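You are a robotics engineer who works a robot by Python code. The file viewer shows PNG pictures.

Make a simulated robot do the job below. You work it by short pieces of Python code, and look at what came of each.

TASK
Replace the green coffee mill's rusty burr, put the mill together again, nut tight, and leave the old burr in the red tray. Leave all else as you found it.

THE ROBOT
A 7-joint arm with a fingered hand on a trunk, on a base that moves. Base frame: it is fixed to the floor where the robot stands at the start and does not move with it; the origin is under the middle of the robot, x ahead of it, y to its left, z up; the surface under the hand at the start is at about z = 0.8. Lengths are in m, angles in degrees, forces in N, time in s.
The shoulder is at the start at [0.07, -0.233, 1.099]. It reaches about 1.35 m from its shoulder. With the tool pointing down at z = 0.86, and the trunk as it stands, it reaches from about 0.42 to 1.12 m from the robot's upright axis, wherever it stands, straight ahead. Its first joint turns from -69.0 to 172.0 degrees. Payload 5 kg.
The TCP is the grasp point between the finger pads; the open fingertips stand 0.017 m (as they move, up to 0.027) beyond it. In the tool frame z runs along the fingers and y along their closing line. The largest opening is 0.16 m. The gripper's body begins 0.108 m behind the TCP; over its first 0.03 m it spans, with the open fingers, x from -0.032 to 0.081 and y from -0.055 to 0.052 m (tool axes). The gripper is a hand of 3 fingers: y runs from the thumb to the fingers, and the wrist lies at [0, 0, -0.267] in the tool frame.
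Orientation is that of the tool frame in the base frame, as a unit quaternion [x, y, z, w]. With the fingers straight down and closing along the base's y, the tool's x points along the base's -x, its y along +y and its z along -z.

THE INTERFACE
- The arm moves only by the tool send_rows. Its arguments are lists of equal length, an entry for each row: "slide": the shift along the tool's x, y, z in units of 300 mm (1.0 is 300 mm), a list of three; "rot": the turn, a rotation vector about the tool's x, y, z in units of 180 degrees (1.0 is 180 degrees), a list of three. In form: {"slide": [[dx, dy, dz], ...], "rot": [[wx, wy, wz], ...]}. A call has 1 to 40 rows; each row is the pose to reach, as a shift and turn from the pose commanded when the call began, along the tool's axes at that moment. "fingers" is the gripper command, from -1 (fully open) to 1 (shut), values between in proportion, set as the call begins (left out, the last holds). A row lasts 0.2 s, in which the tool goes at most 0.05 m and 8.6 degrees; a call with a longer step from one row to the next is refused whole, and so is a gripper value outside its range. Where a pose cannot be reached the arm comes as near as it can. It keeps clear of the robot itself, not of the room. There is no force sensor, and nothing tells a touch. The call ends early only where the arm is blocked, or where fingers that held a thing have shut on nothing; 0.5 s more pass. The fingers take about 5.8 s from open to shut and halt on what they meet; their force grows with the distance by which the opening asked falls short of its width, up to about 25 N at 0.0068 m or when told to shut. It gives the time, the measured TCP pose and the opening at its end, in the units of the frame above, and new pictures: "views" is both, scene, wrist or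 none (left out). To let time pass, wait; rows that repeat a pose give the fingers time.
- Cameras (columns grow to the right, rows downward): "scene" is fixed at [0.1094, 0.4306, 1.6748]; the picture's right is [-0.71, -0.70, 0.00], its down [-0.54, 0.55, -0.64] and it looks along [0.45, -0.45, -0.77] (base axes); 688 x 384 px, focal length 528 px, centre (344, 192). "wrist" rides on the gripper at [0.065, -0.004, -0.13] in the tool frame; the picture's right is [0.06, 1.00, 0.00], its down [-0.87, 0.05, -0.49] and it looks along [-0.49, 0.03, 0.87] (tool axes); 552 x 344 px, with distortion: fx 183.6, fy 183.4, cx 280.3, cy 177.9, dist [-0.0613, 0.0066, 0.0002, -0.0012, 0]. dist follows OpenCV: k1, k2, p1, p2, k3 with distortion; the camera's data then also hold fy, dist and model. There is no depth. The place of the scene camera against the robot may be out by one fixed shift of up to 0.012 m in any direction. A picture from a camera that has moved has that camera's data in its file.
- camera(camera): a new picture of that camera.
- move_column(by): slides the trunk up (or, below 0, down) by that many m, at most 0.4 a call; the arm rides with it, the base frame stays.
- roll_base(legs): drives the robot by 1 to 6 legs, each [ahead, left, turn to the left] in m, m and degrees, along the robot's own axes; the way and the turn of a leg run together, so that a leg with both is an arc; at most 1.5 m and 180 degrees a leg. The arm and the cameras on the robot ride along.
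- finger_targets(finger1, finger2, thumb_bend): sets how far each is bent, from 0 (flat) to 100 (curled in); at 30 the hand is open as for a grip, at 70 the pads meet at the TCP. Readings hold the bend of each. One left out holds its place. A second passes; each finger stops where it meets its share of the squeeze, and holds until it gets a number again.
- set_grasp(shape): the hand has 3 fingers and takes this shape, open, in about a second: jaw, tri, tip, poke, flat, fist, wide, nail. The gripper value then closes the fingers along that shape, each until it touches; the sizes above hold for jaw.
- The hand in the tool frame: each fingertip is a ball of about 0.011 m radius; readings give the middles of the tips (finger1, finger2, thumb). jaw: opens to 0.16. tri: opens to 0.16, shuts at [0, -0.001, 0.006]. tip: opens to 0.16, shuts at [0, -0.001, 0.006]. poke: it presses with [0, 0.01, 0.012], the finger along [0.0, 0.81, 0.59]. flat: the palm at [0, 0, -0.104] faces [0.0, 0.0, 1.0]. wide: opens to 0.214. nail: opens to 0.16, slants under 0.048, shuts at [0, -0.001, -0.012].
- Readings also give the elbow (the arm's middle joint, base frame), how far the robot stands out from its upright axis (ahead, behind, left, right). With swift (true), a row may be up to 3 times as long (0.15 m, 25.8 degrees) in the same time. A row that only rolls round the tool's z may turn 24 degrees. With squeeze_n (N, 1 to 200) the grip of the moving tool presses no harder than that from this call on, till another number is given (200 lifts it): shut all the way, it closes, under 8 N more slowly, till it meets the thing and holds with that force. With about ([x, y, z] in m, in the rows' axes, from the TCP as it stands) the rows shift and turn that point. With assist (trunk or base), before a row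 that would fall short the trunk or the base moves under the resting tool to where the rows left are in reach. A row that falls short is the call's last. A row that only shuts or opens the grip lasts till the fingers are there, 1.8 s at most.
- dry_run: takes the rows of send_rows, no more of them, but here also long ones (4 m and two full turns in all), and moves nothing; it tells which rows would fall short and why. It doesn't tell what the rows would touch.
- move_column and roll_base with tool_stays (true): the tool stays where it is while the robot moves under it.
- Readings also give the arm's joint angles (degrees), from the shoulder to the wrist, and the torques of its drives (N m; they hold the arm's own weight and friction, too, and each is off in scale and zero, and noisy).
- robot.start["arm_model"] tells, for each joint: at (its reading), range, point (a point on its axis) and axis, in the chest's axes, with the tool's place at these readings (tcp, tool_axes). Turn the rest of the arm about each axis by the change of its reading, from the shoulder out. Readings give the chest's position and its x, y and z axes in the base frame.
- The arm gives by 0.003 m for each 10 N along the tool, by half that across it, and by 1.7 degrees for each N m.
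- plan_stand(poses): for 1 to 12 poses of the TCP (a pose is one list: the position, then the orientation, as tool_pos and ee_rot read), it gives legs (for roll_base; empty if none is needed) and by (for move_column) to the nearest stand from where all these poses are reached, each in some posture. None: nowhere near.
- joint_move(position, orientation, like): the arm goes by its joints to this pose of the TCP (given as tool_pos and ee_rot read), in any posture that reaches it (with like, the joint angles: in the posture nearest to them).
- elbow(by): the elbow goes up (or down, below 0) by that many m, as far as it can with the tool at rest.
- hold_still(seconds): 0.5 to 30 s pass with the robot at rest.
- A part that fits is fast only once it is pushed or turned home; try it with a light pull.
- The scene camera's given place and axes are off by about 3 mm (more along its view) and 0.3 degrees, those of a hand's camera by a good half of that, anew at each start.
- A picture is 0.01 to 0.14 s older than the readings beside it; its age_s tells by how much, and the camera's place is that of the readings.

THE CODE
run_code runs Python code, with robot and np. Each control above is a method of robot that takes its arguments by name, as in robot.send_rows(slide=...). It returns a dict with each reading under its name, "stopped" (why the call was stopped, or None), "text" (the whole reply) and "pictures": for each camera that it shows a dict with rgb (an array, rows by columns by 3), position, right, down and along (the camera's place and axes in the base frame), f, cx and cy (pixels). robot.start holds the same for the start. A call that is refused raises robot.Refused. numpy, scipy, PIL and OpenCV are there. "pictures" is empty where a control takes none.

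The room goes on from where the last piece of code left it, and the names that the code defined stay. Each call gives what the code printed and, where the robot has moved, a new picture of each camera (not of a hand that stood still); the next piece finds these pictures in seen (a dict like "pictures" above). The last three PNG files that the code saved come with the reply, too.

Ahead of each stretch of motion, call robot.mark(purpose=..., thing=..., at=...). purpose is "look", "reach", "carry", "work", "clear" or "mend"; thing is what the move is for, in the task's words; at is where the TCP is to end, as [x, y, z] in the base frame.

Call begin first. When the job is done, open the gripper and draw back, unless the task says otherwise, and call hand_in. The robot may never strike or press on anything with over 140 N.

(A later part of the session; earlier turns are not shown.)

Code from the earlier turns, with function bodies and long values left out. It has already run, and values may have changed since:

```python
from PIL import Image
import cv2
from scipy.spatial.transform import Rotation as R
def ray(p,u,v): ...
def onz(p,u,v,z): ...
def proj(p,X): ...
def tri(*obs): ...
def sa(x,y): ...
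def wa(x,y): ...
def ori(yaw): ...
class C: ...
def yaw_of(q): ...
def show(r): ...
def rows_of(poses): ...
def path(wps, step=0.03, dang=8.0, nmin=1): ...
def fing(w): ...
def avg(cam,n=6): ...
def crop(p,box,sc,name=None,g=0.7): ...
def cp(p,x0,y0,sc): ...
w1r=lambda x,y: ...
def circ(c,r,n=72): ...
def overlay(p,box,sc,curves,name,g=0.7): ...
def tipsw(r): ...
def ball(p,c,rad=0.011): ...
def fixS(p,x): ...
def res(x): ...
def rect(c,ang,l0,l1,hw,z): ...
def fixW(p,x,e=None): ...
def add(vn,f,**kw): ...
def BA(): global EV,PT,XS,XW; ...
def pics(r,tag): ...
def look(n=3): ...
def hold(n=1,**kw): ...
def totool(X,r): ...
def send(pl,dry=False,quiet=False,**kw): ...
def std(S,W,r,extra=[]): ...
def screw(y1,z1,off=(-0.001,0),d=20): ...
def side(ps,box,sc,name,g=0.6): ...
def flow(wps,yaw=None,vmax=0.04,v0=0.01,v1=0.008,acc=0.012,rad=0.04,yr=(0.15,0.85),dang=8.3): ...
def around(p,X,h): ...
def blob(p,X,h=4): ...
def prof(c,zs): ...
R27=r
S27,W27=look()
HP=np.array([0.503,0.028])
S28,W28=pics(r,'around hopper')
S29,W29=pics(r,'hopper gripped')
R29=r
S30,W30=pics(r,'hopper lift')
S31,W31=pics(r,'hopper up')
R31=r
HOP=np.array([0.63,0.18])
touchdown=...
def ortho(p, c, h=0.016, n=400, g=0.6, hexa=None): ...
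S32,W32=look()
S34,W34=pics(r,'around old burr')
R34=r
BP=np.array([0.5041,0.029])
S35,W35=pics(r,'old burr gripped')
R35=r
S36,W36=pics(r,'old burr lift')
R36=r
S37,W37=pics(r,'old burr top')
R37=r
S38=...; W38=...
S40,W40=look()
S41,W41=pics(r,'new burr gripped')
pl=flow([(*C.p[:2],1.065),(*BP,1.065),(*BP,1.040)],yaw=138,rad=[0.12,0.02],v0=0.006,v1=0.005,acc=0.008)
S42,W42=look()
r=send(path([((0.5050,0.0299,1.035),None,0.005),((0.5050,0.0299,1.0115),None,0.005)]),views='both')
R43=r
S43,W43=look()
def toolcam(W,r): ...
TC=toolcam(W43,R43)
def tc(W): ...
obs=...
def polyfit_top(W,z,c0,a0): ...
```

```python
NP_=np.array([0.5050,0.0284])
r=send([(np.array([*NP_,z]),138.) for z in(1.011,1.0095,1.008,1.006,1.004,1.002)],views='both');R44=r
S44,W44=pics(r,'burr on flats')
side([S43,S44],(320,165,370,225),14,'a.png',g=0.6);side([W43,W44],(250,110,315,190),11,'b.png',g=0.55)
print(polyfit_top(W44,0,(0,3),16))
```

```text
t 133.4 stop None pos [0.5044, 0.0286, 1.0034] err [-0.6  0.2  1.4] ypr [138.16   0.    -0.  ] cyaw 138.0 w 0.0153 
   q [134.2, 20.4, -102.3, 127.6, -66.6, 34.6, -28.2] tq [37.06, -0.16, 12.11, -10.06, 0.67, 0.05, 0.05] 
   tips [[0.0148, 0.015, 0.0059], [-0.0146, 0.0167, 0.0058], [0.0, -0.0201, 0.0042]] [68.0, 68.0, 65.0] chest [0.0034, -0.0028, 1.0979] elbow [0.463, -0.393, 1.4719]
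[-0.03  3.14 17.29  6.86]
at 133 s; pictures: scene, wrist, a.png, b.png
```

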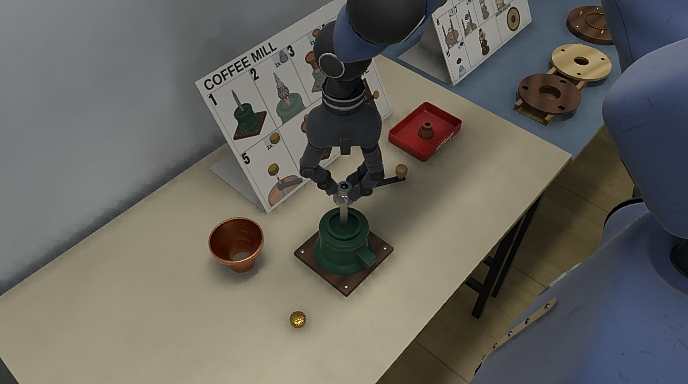

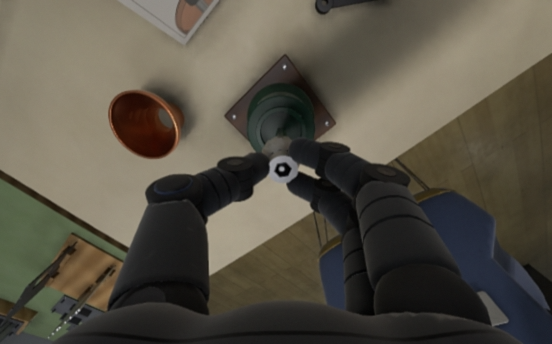

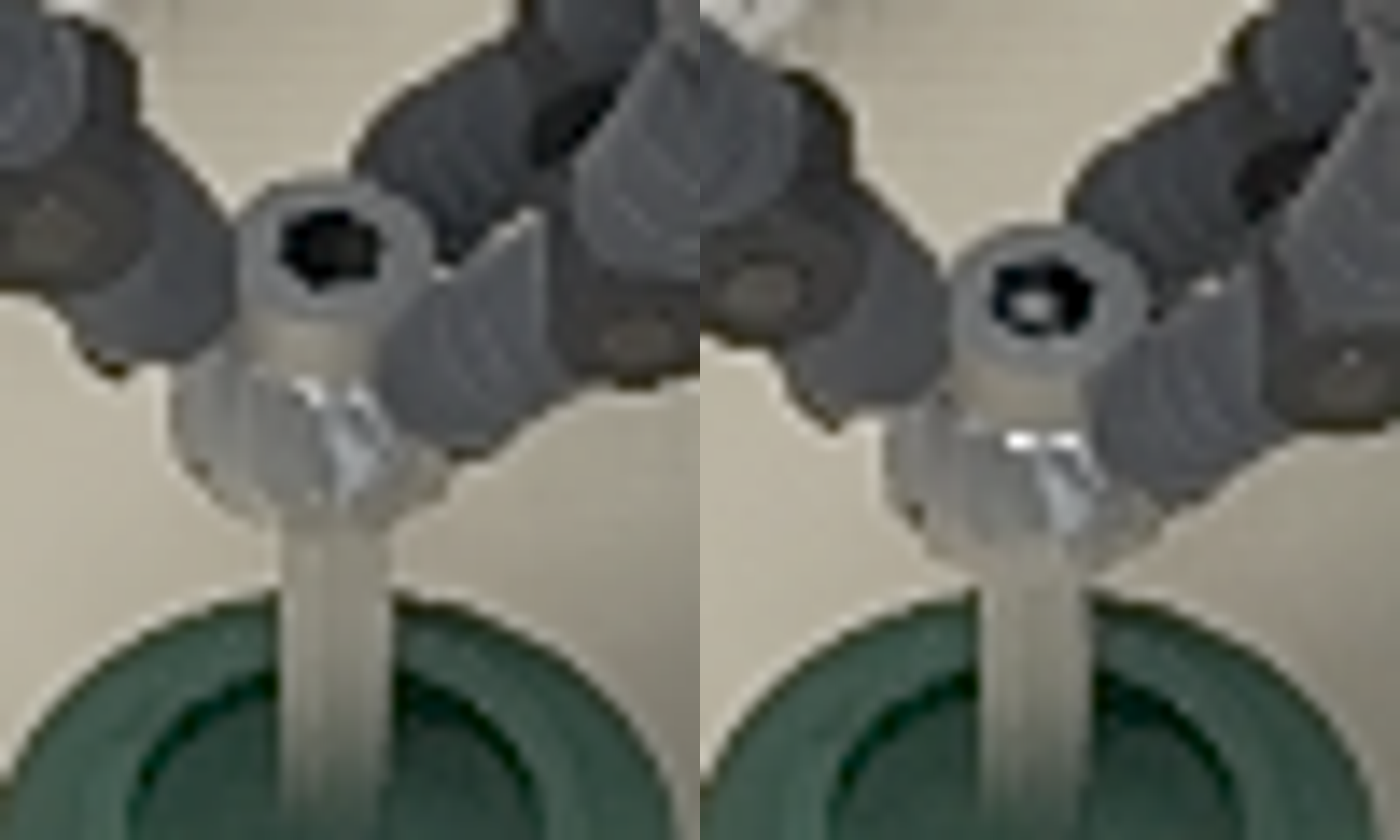

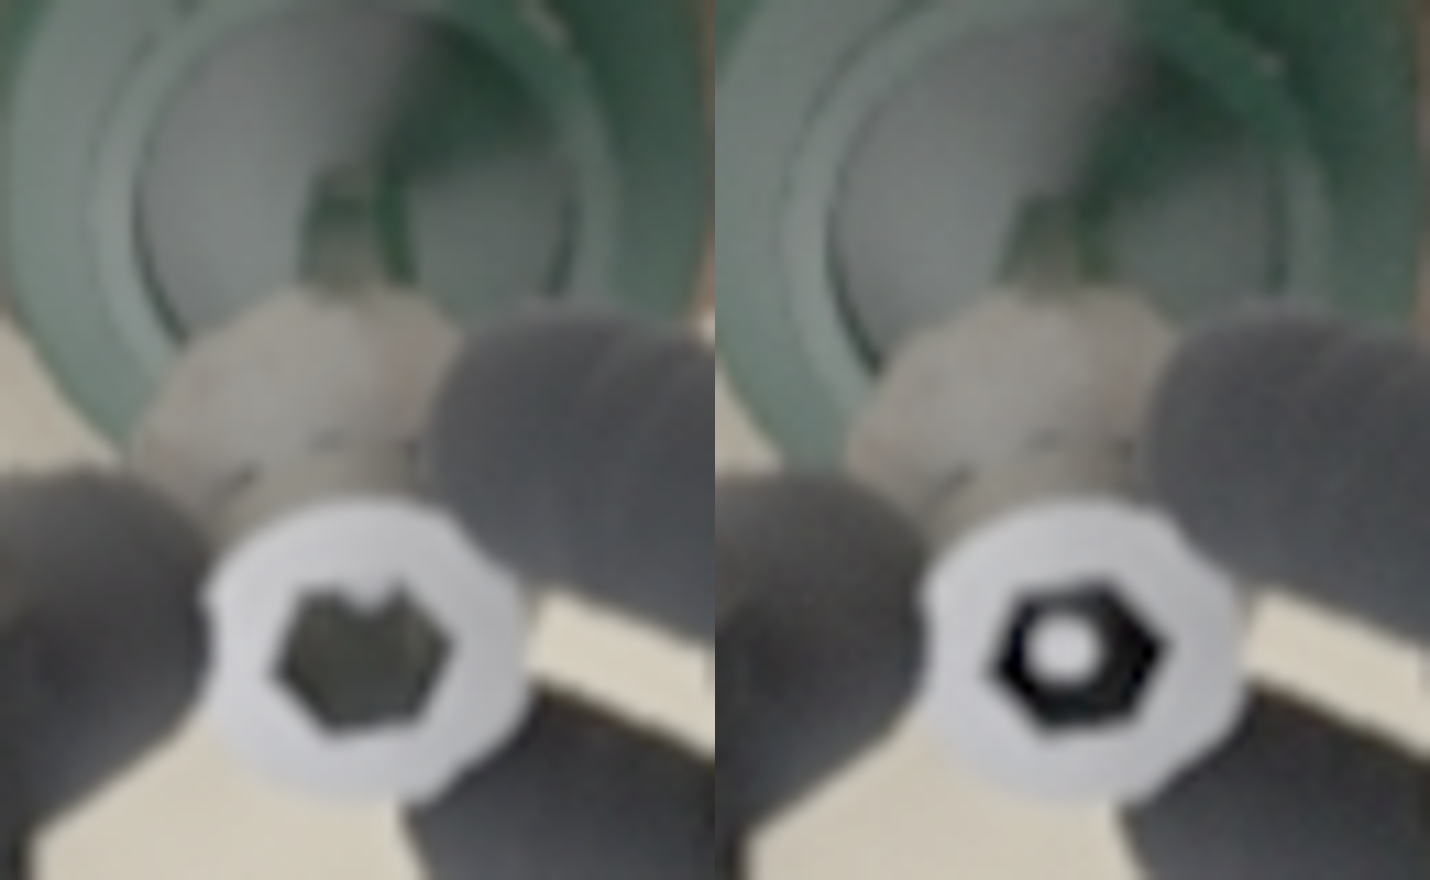

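```python
NP_=np.array([0.5047,0.029])
r=send(path([((*NP_,0.978),None)],step=0.005),views='both');S45,W45=pics(r,'burr mid')
if r['tool_pos'][2]<0.9805:
    r=send(flow([(*NP_,0.925)],v0=0.008,v1=0.004,vmax=0.012,acc=0.004),views='both');S46,W46=pics(r,'burr low')
    if r['tool_pos'][2]<0.9275:
        r=touchdown([0.919,0.917],thr=2.5)
    S47,W47=pics(r,'burr seated');R47=r
    side([S35,S47],(315,180,375,250),12,'a.png',g=0.55);side([W45,W35,W47],(240,120,330,270),6,'b.png',g=0.55)
```

```text
t 134.9 stop None pos [0.504, 0.0298, 0.9787] err [-0.7  0.8  0.7] ypr [138.16   0.    -0.  ] cyaw 138.0 w 0.0154 
   q [132.7, 19.8, -103.3, 128.5, -65.6, 32.1, -27.3] tq [36.03, -0.2, 12.26, -9.0, 0.99, 0.54, 0.01] 
   tips [[0.0148, 0.015, 0.0059], [-0.0146, 0.0167, 0.0058], [0.0, -0.0201, 0.0042]] [68.0, 68.0, 65.0] chest [0.0036, -0.0029, 1.0978] elbow [0.4721, -0.3888, 1.46]
t 136.6 stop None pos [0.5039, 0.0299, 0.9265] err [-0.8  0.9  1.5] ypr [138.16   0.08  -0.21] cyaw 138.0 w 0.0154 
   q [128.8, 18.6, -105.6, 130.2, -64.2, 26.2, -25.7] tq [37.65, -0.52, 12.74, -7.01, 1.41, 0.39, 0.05] 
   tips [[0.0148, 0.015, 0.0059], [-0.0146, 0.0167, 0.0058], [0.0, -0.0201, 0.0042]] [68.0, 68.0, 65.0] chest [0.0038, -0.0028, 1.0986] elbow [0.4981, -0.3804, 1.4328]
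t 137.1 stop None pos [0.5038, 0.0289, 0.9228] err [-0.9 -0.1  3.8] ypr [138.16   0.12  -0.32] cyaw 138.0 w 0.0154 
   q [128.4, 18.4, -105.8, 130.2, -64.2, 25.8, -25.7] tq [35.74, -1.48, 11.46, -7.45, 1.62, -0.18, -0.01] 
   tips [[0.0148, 0.015, 0.0059], [-0.0146, 0.0167, 0.0058], [0.0, -0.0201, 0.0042]] [68.0, 68.0, 65.0] chest [0.004, -0.0027, 1.0987] elbow [0.5031, -0.3749, 1.4311]
at 137 s; pictures: scene, wrist, a.png, b.png
```

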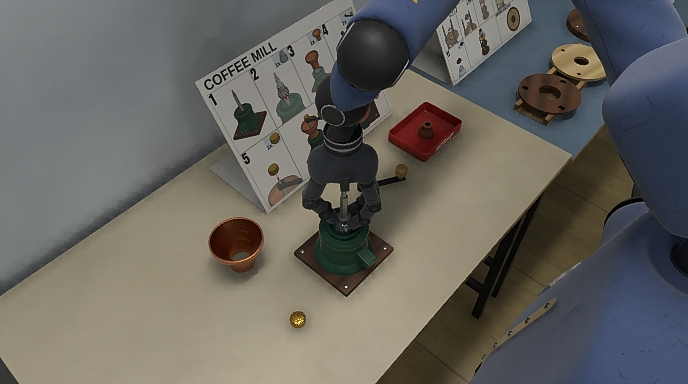

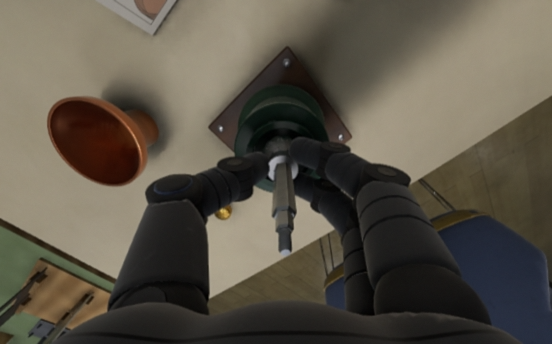

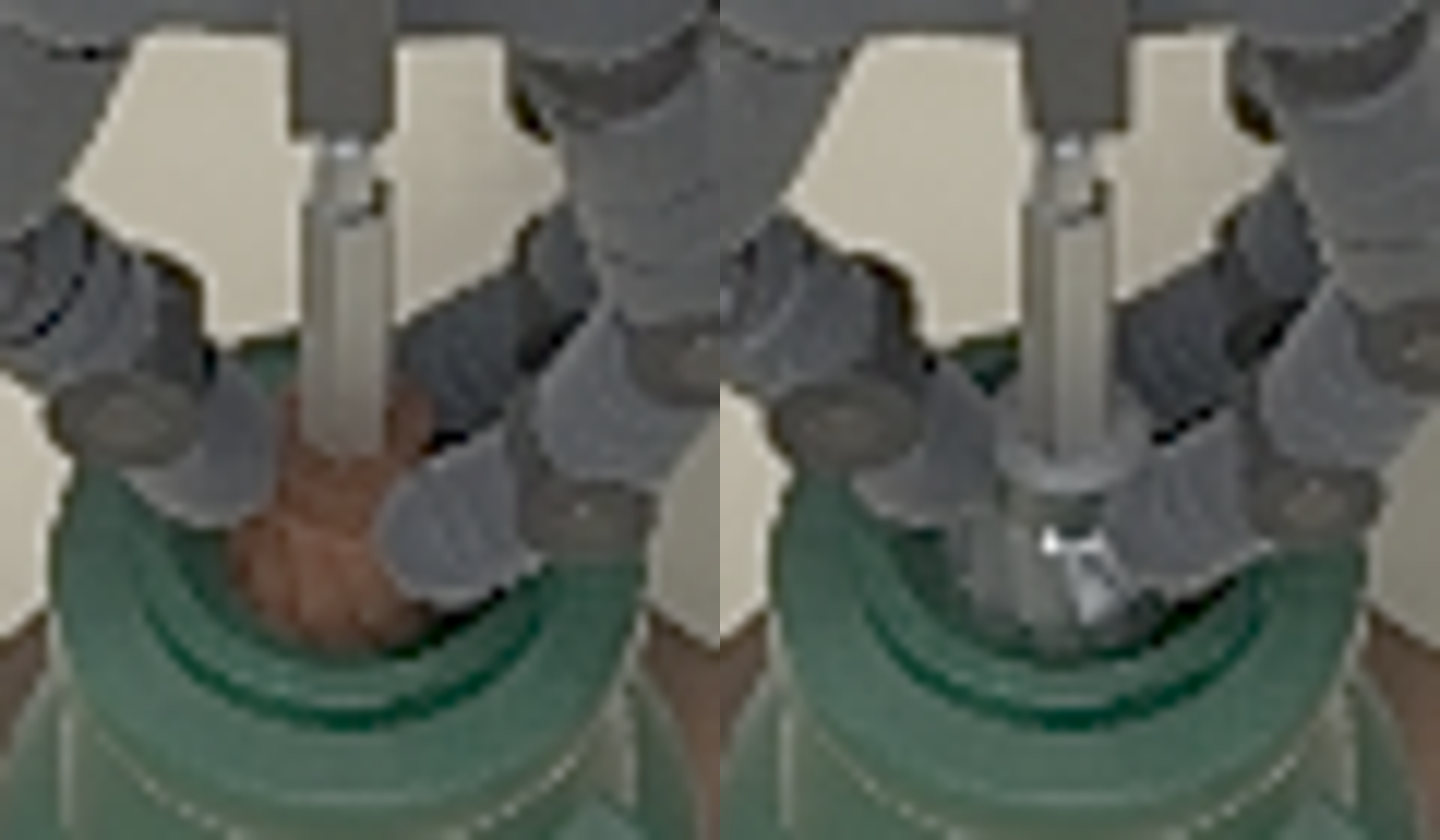

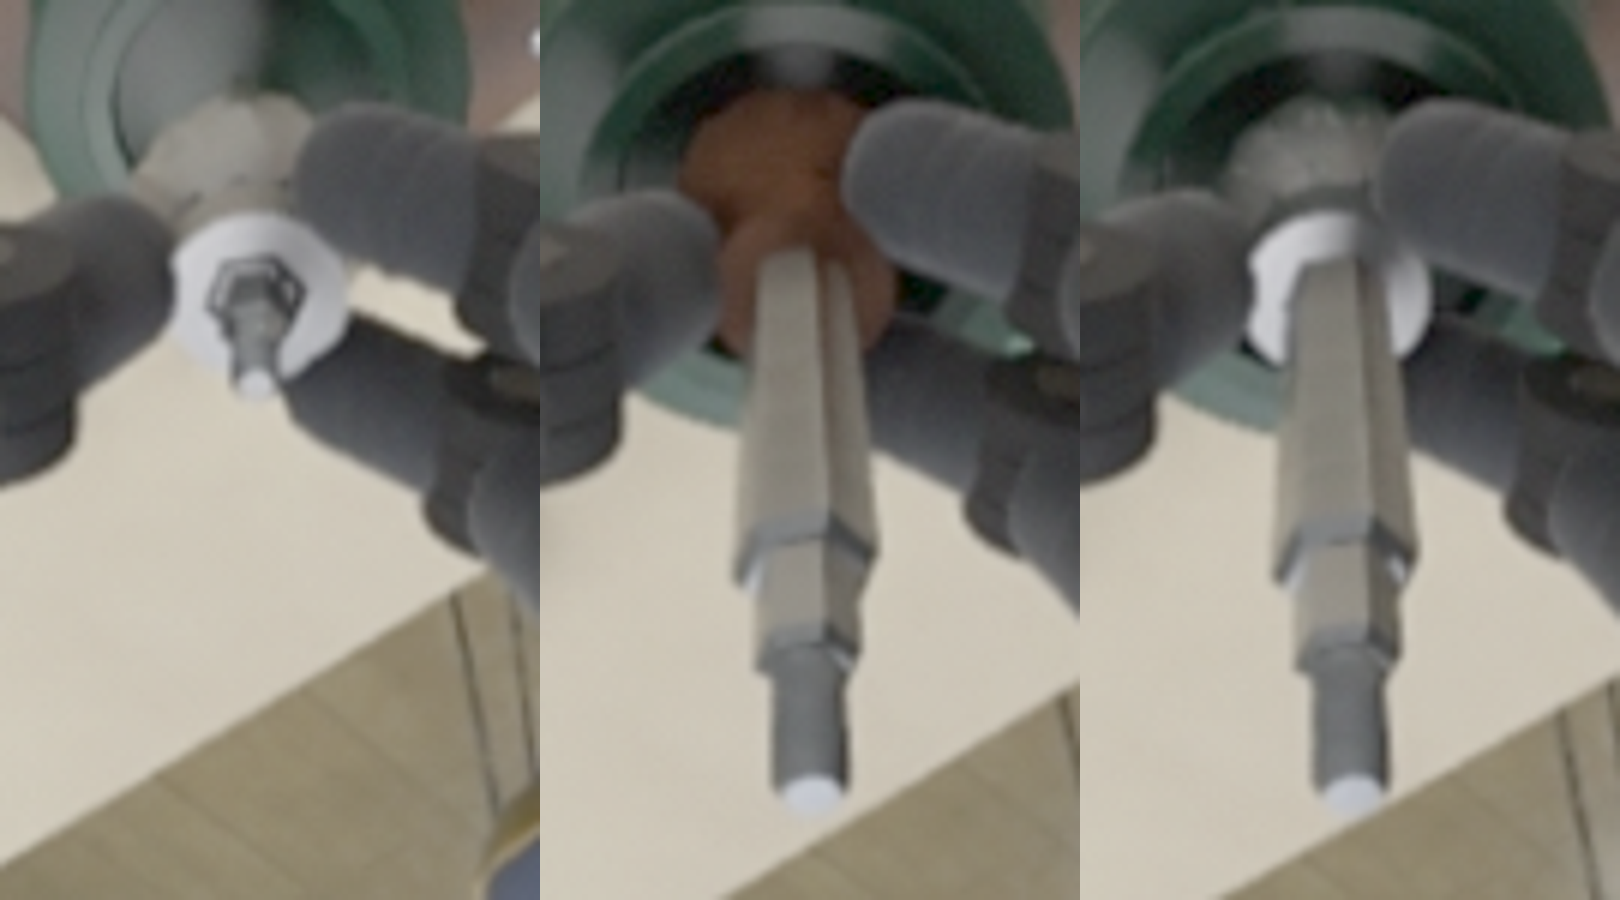

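```python
robot.mark(purpose="clear",thing="the new burr",at=[0.5042,0.029,1.03])
r=send([(np.array([0.5042,0.029,0.922]),C.yaw)]*3,fingers=fing(0.04),squeeze_n=200,quiet=True,views='both');S48,W48=pics(r,'burr released')
robot.mark(purpose="reach",thing="the mill's hopper",at=[*HOP,0.875])
pl=flow([(*C.p[:2],1.05),(*HOP,1.05),(*HOP,0.8752)],yaw=150,rad=[0.02,0.1],v0=0.01,v1=0.006)
r=send(pl,fingers=fing(0.116),views='both');R49=r
S49,W49=look()
side([S32,S49],(315,180,375,250),12,'a.png',g=0.55);side([W28,W49],(190,85,375,235),4.5,'b.png',g=0.55)
crop(S49,around(S49,C.p+[0,0,-0.03],60),8,'c.png')
```

```text
t 141.8 stop None pos [0.6298, 0.1788, 0.8774] err [-0.2 -1.2  2.2] ypr [150.09   0.11   0.03] cyaw 150.0 w 0.1138 
   q [123.2, 2.2, -112.0, 105.4, -61.3, 26.5, -46.5] tq [46.3, 7.59, 13.61, -8.27, 0.32, 0.19, 0.02] 
   tips [[0.0154, 0.0687, 0.0071], [-0.0151, 0.0693, 0.0071], [-0.0001, -0.0696, 0.0048]] [41.0, 41.0, 42.0] chest [0.0049, -0.0017, 1.0981] elbow [0.5472, -0.2212, 1.3925]
at 142 s; pictures: scene, wrist, a.png, b.png, c.png
```

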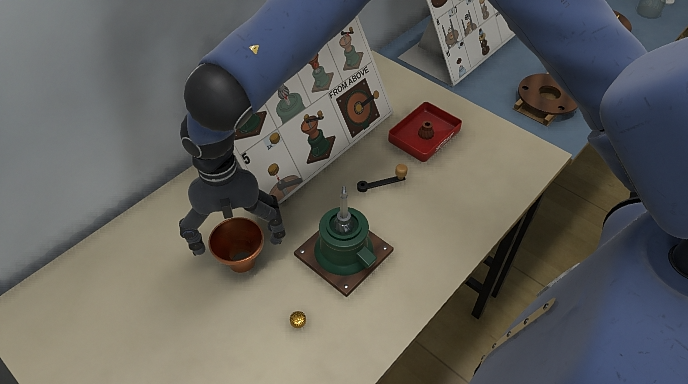

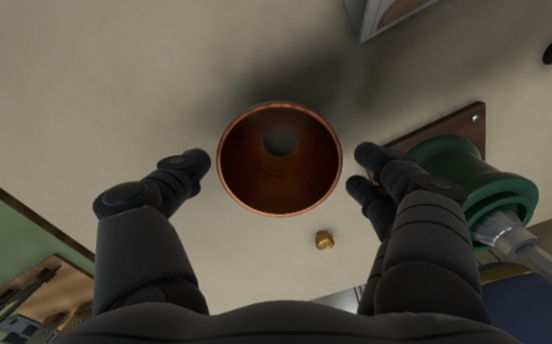

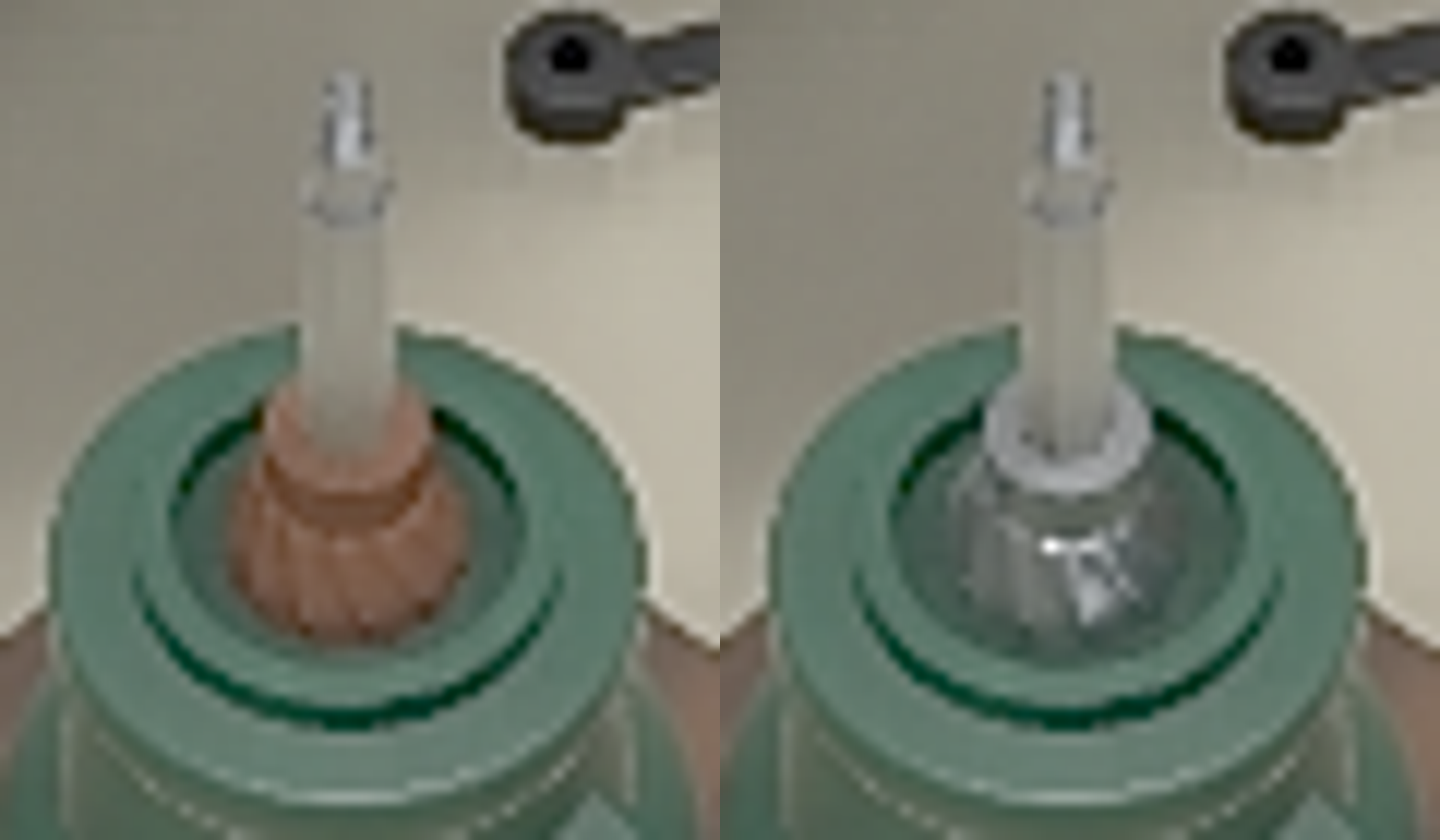

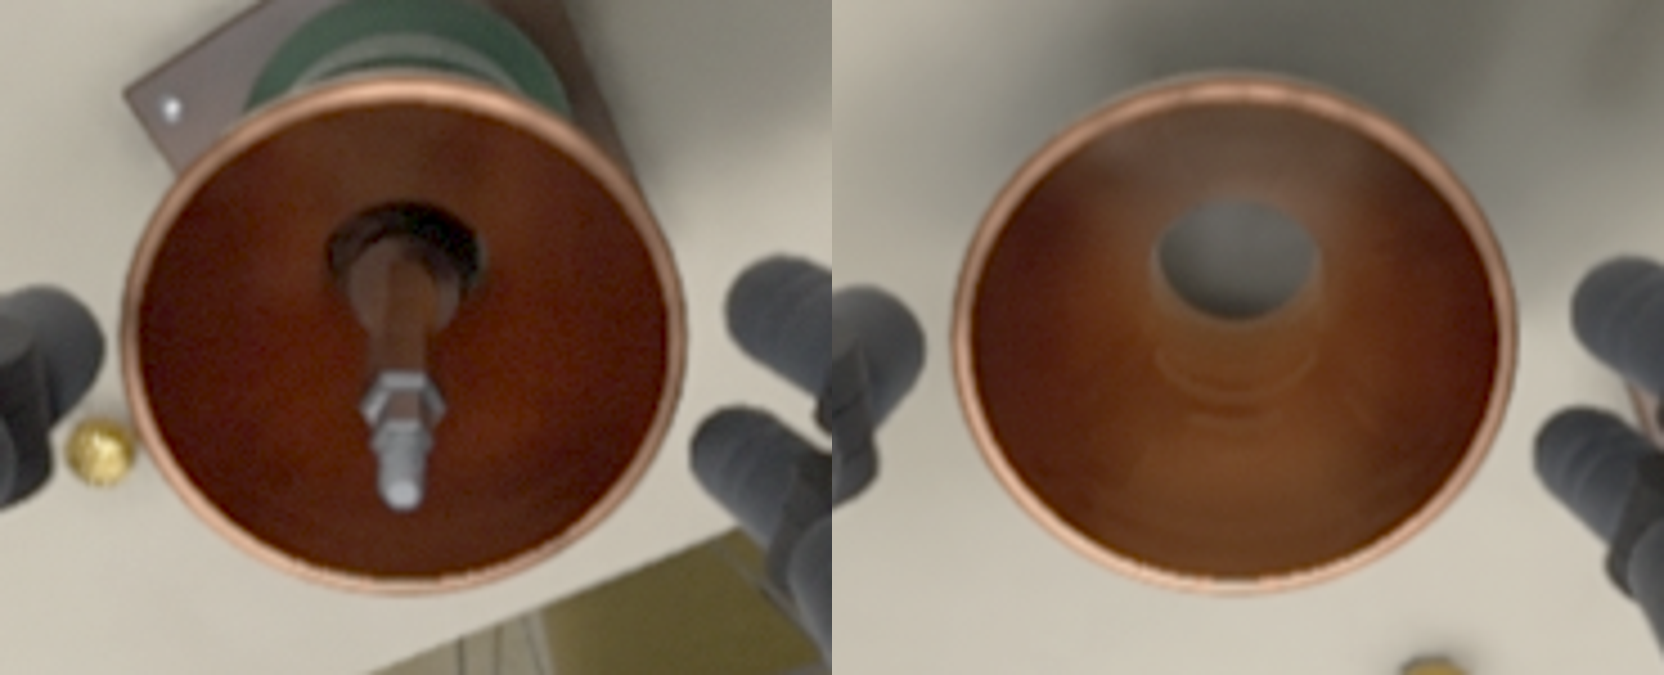

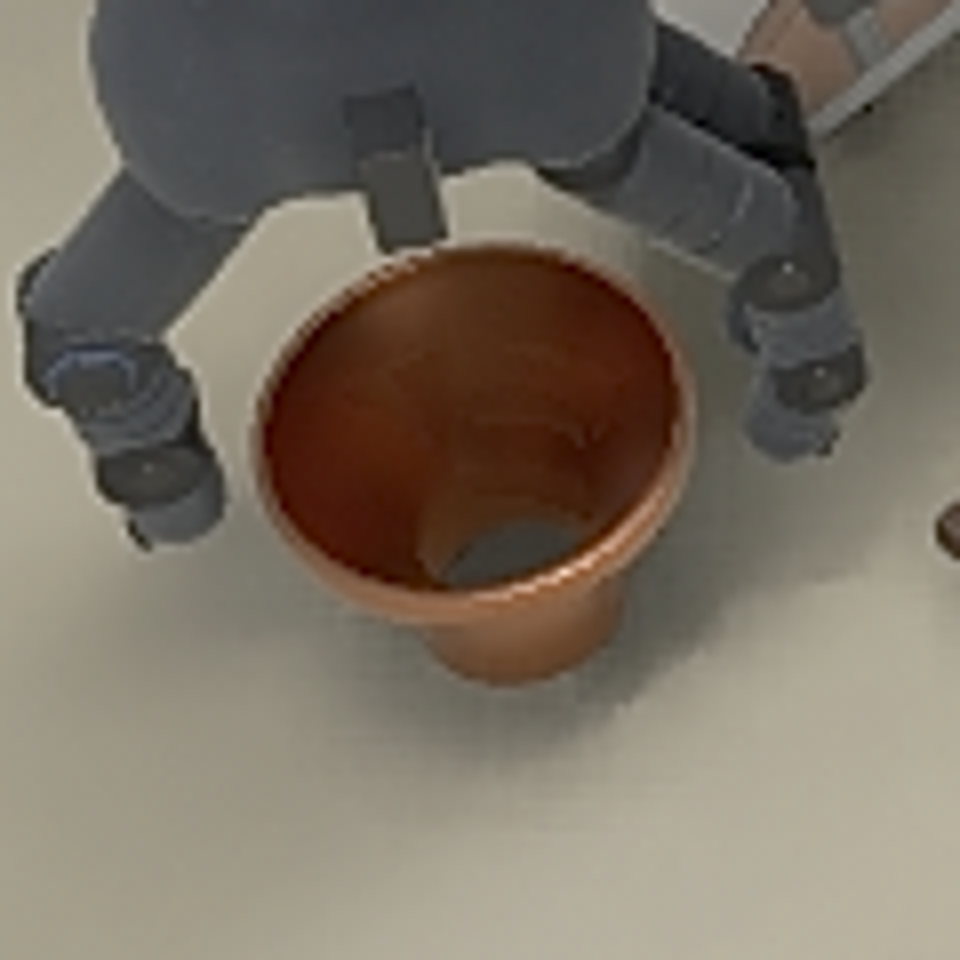

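```python
r=hold(1,fingers=1.0,squeeze_n=18,views='both');S50,W50=pics(r,'hopper regripped')
if 0.085<r['grip_width']<0.097:
    robot.mark(purpose="carry",thing="the mill's hopper",at=[*HP,0.965])
    pl=flow([(*HOP,1.115),(*HP,1.115),(*HP,1.06)],rad=[0.1,0.025],v0=0.006,v1=0.01,acc=0.008)
    r=send(pl,views='both');R51=r;S51,W51=pics(r,'hopper over shaft')
    side([S31,S51],(300,110,390,250),7,'a.png',g=0.55);side([W29,W50,W51],(210,85,355,235),4,'b.png',g=0.55)
```

```text
t 143.8 stop None pos [0.6303, 0.181, 0.8762] err [0.3 1.  1. ] ypr [150.09   0.11   0.03] cyaw 150.0 w 0.0889 
   q [123.2, 2.2, -112.0, 105.3, -61.3, 26.5, -46.5] tq [46.53, 8.87, 13.62, -7.66, 0.16, 0.23, 0.02] 
   tips [[0.0152, 0.0525, 0.0055], [-0.015, 0.0529, 0.0057], [-0.0002, -0.0597, 0.0052]] [49.0, 49.0, 47.0] chest [0.005, -0.0017, 1.0981] elbow [0.5472, -0.2212, 1.3925]
t 147.9 stop None pos [0.5018, 0.0289, 1.0603] err [-1.2  0.9  0.3] ypr [150.09   0.    -0.  ] cyaw 150.0 w 0.0885 
   q [138.7, 21.1, -101.0, 124.9, -67.8, 40.8, -42.4] tq [34.83, 0.27, 11.84, -12.03, 0.3, 0.11, 0.02] 
   tips [[0.0152, 0.0525, 0.0055], [-0.015, 0.0529, 0.0057], [-0.0002, -0.0597, 0.0052]] [49.0, 49.0, 47.0] chest [0.0047, -0.0041, 1.0986] elbow [0.4314, -0.404, 1.4989]
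at 148 s; pictures: scene, wrist, a.png, b.png
```

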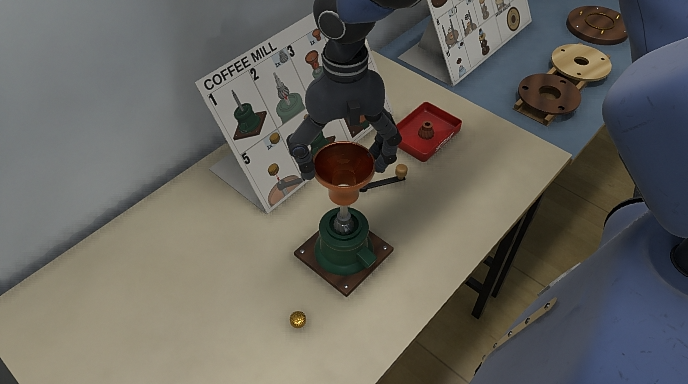

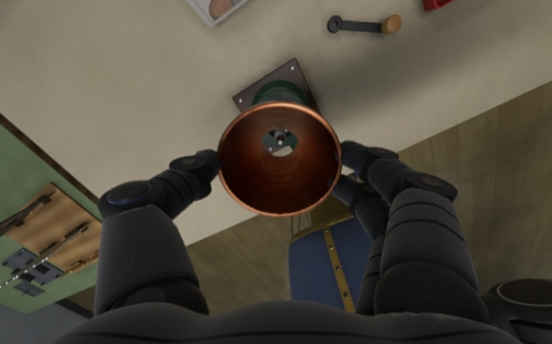

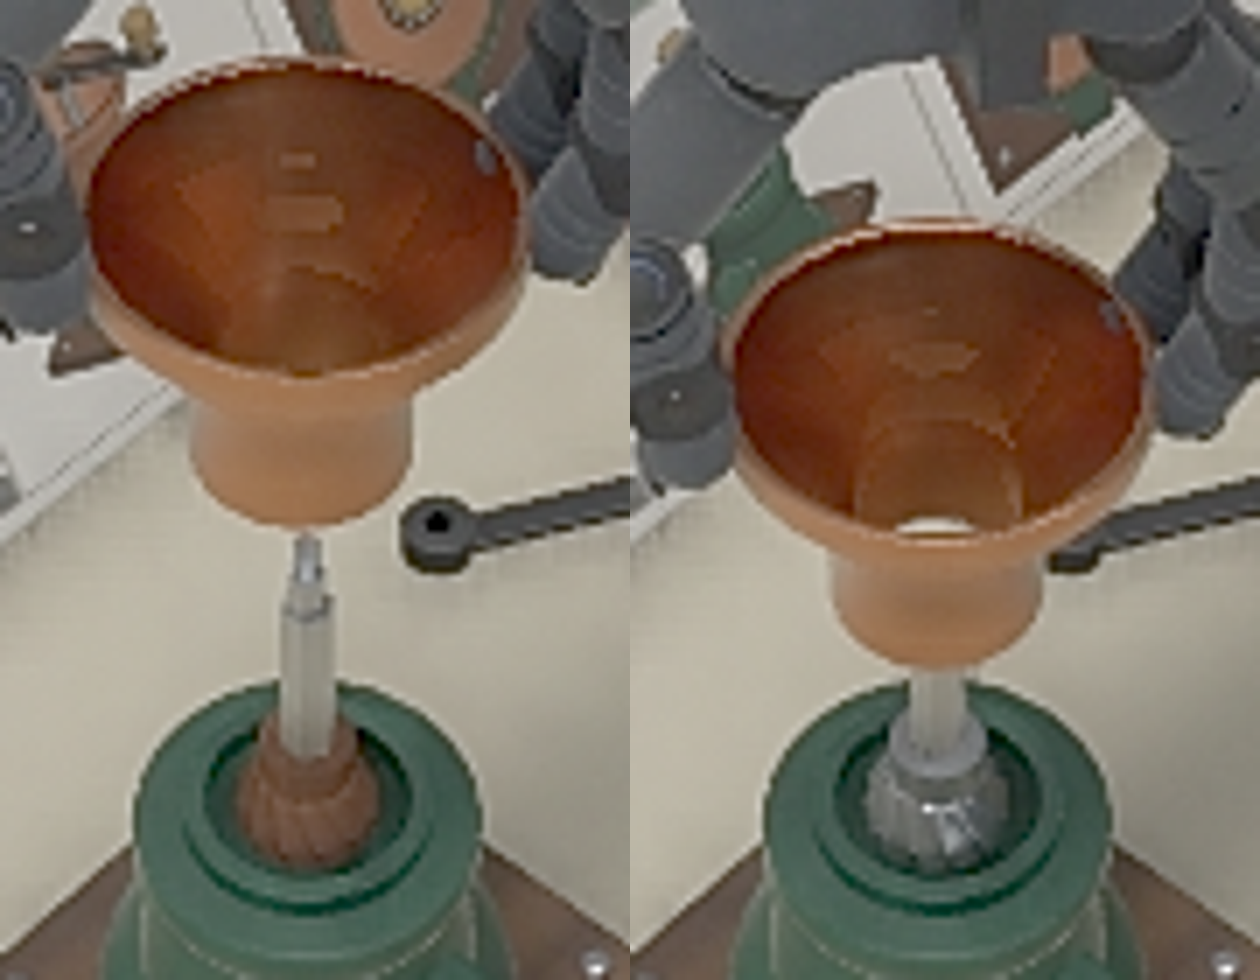

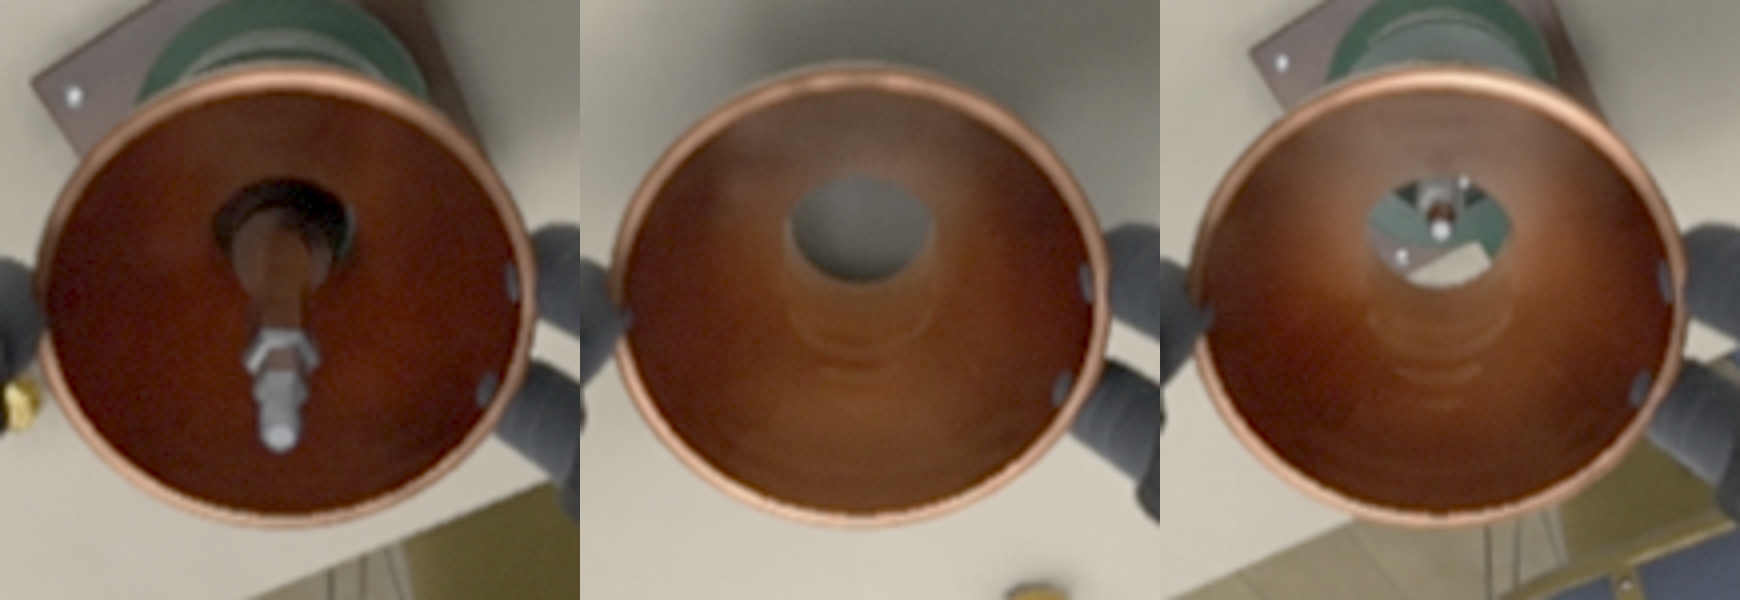

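```python
r=send(flow([(0.5028,0.0278,0.9735)],v0=0.01,v1=0.004,acc=0.006),views='both');R52=r;S52,W52=look()
side([S30,S52],(305,165,385,255),10,'a.png',g=0.55);side([W30,W52],(210,85,355,235),5.5,'b.png',g=0.55)
```

```text
t 149.8 stop None pos [0.5005, 0.0282, 0.9741] err [-2.3  0.4  0.6] ypr [150.09   0.14  -0.08] cyaw 150.0 w 0.0885 
   q [132.8, 19.9, -104.0, 129.2, -64.5, 31.6, -38.5] tq [38.12, 1.1, 12.44, -9.32, 0.27, 0.09, 0.05] 
   tips [[0.0152, 0.0525, 0.0055], [-0.015, 0.0529, 0.0057], [-0.0002, -0.0597, 0.0052]] [49.0, 49.0, 47.0] chest [0.0049, -0.0039, 1.0991] elbow [0.4741, -0.3902, 1.4572]
at 150 s; pictures: scene, wrist, a.png, b.png
```

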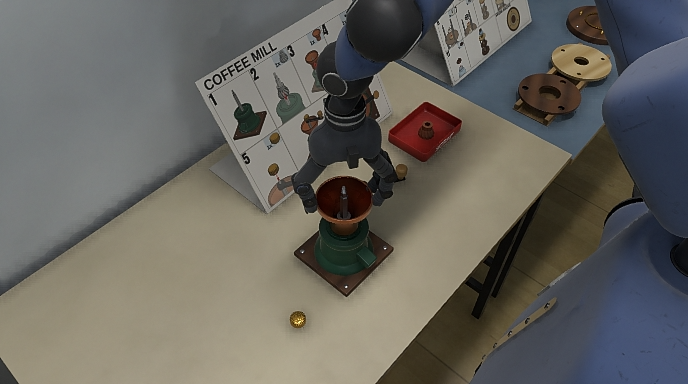

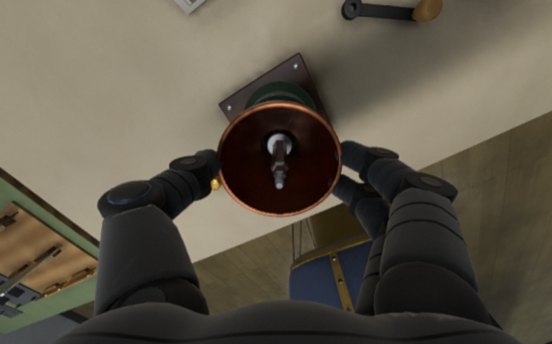

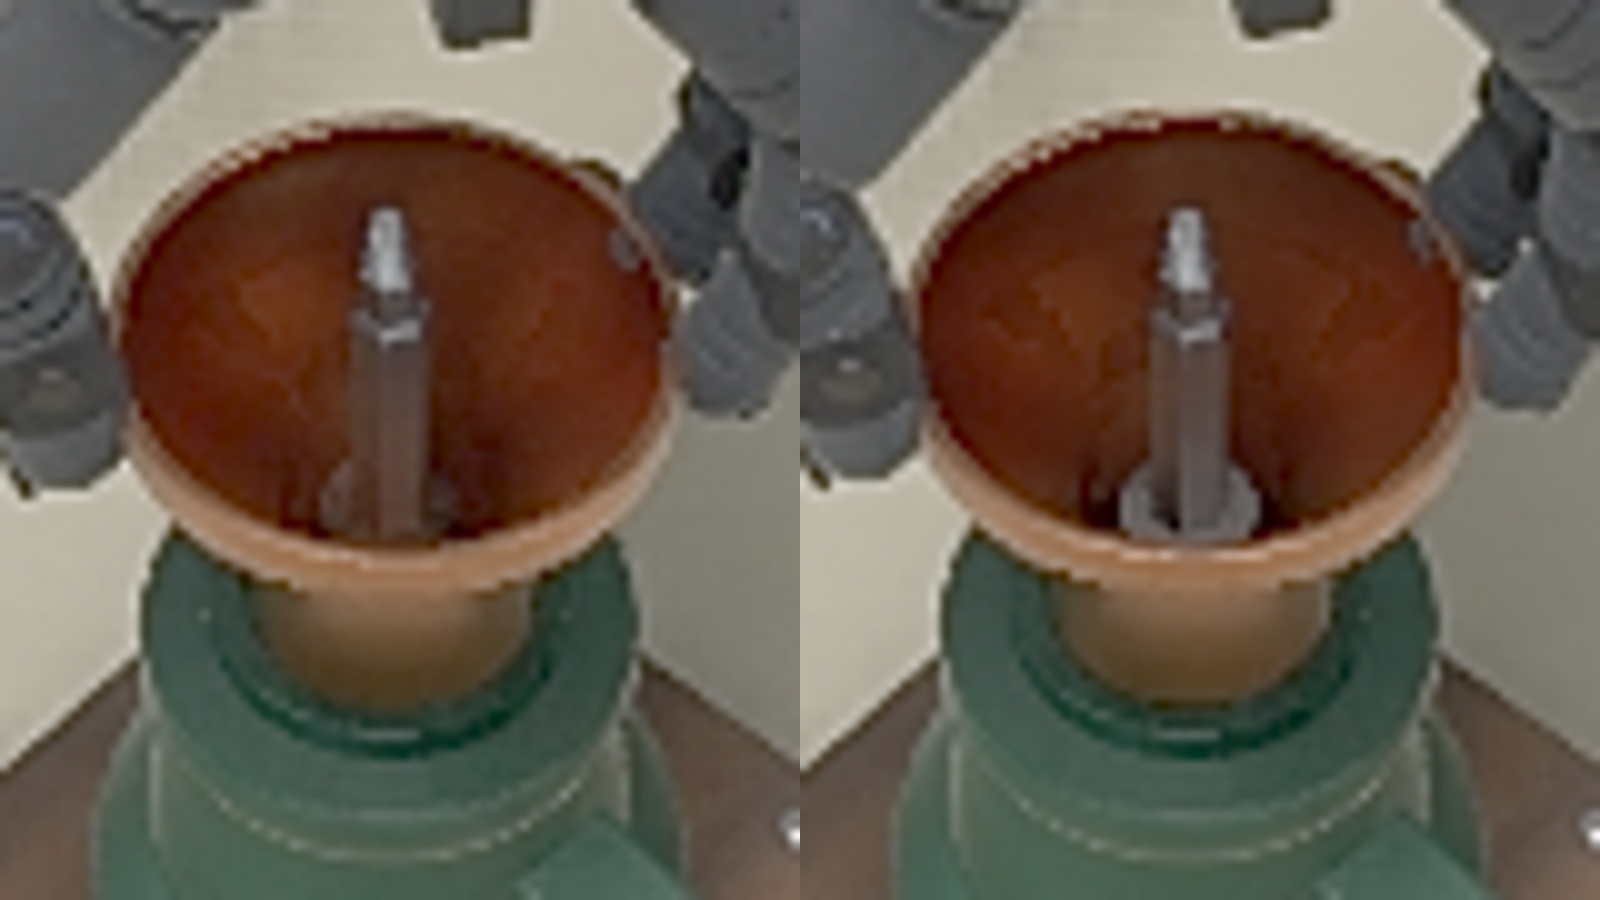

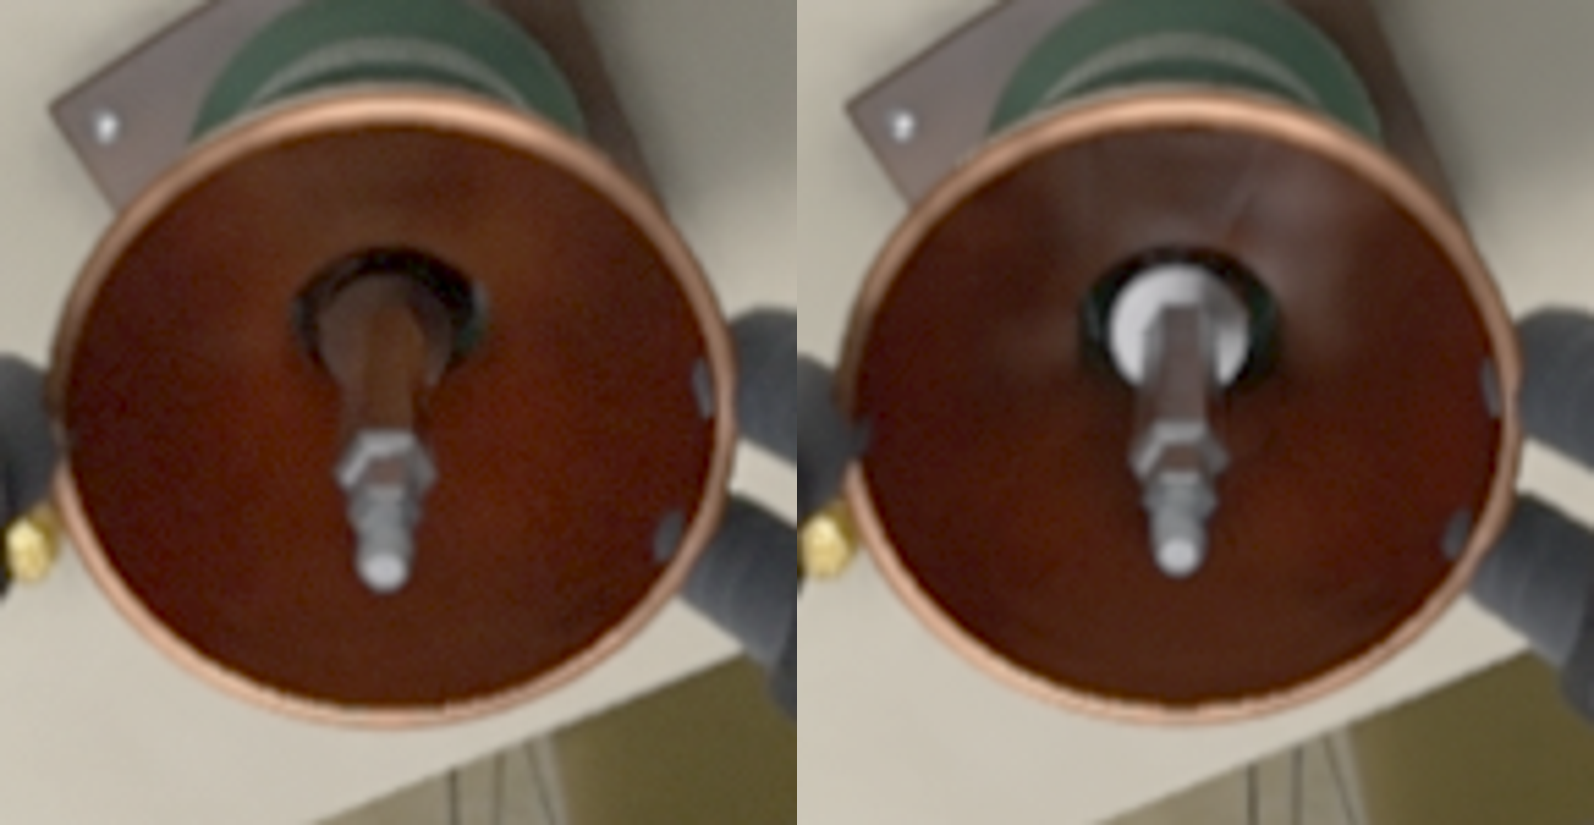

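```python
r=send([(np.array([0.5035,0.0281,z]),150.) for z in(0.972,0.970,0.9675,0.965,0.9625)],views='both');R53=r;S53,W53=look()
side([S29,S53],(305,165,385,255),10,'a.png',g=0.55);side([W29,W53],(210,85,355,235),5.5,'b.png',g=0.55)
```

```text
t 151.2 stop None pos [0.5041, 0.0283, 0.9649] err [0.6 0.2 2.4] ypr [150.09   0.03  -0.11] cyaw 150.0 w 0.0885 
   q [132.0, 19.7, -104.4, 129.2, -64.4, 30.5, -38.5] tq [34.69, -0.38, 9.36, -8.19, -0.1, -0.1, -0.03] 
   tips [[0.0152, 0.0525, 0.0055], [-0.015, 0.0529, 0.0057], [-0.0002, -0.0597, 0.0052]] [49.0, 49.0, 47.0] chest [0.0039, -0.003, 1.0986] elbow [0.4782, -0.3879, 1.4525]
at 151 s; pictures: scene, wrist, a.png, b.png
```

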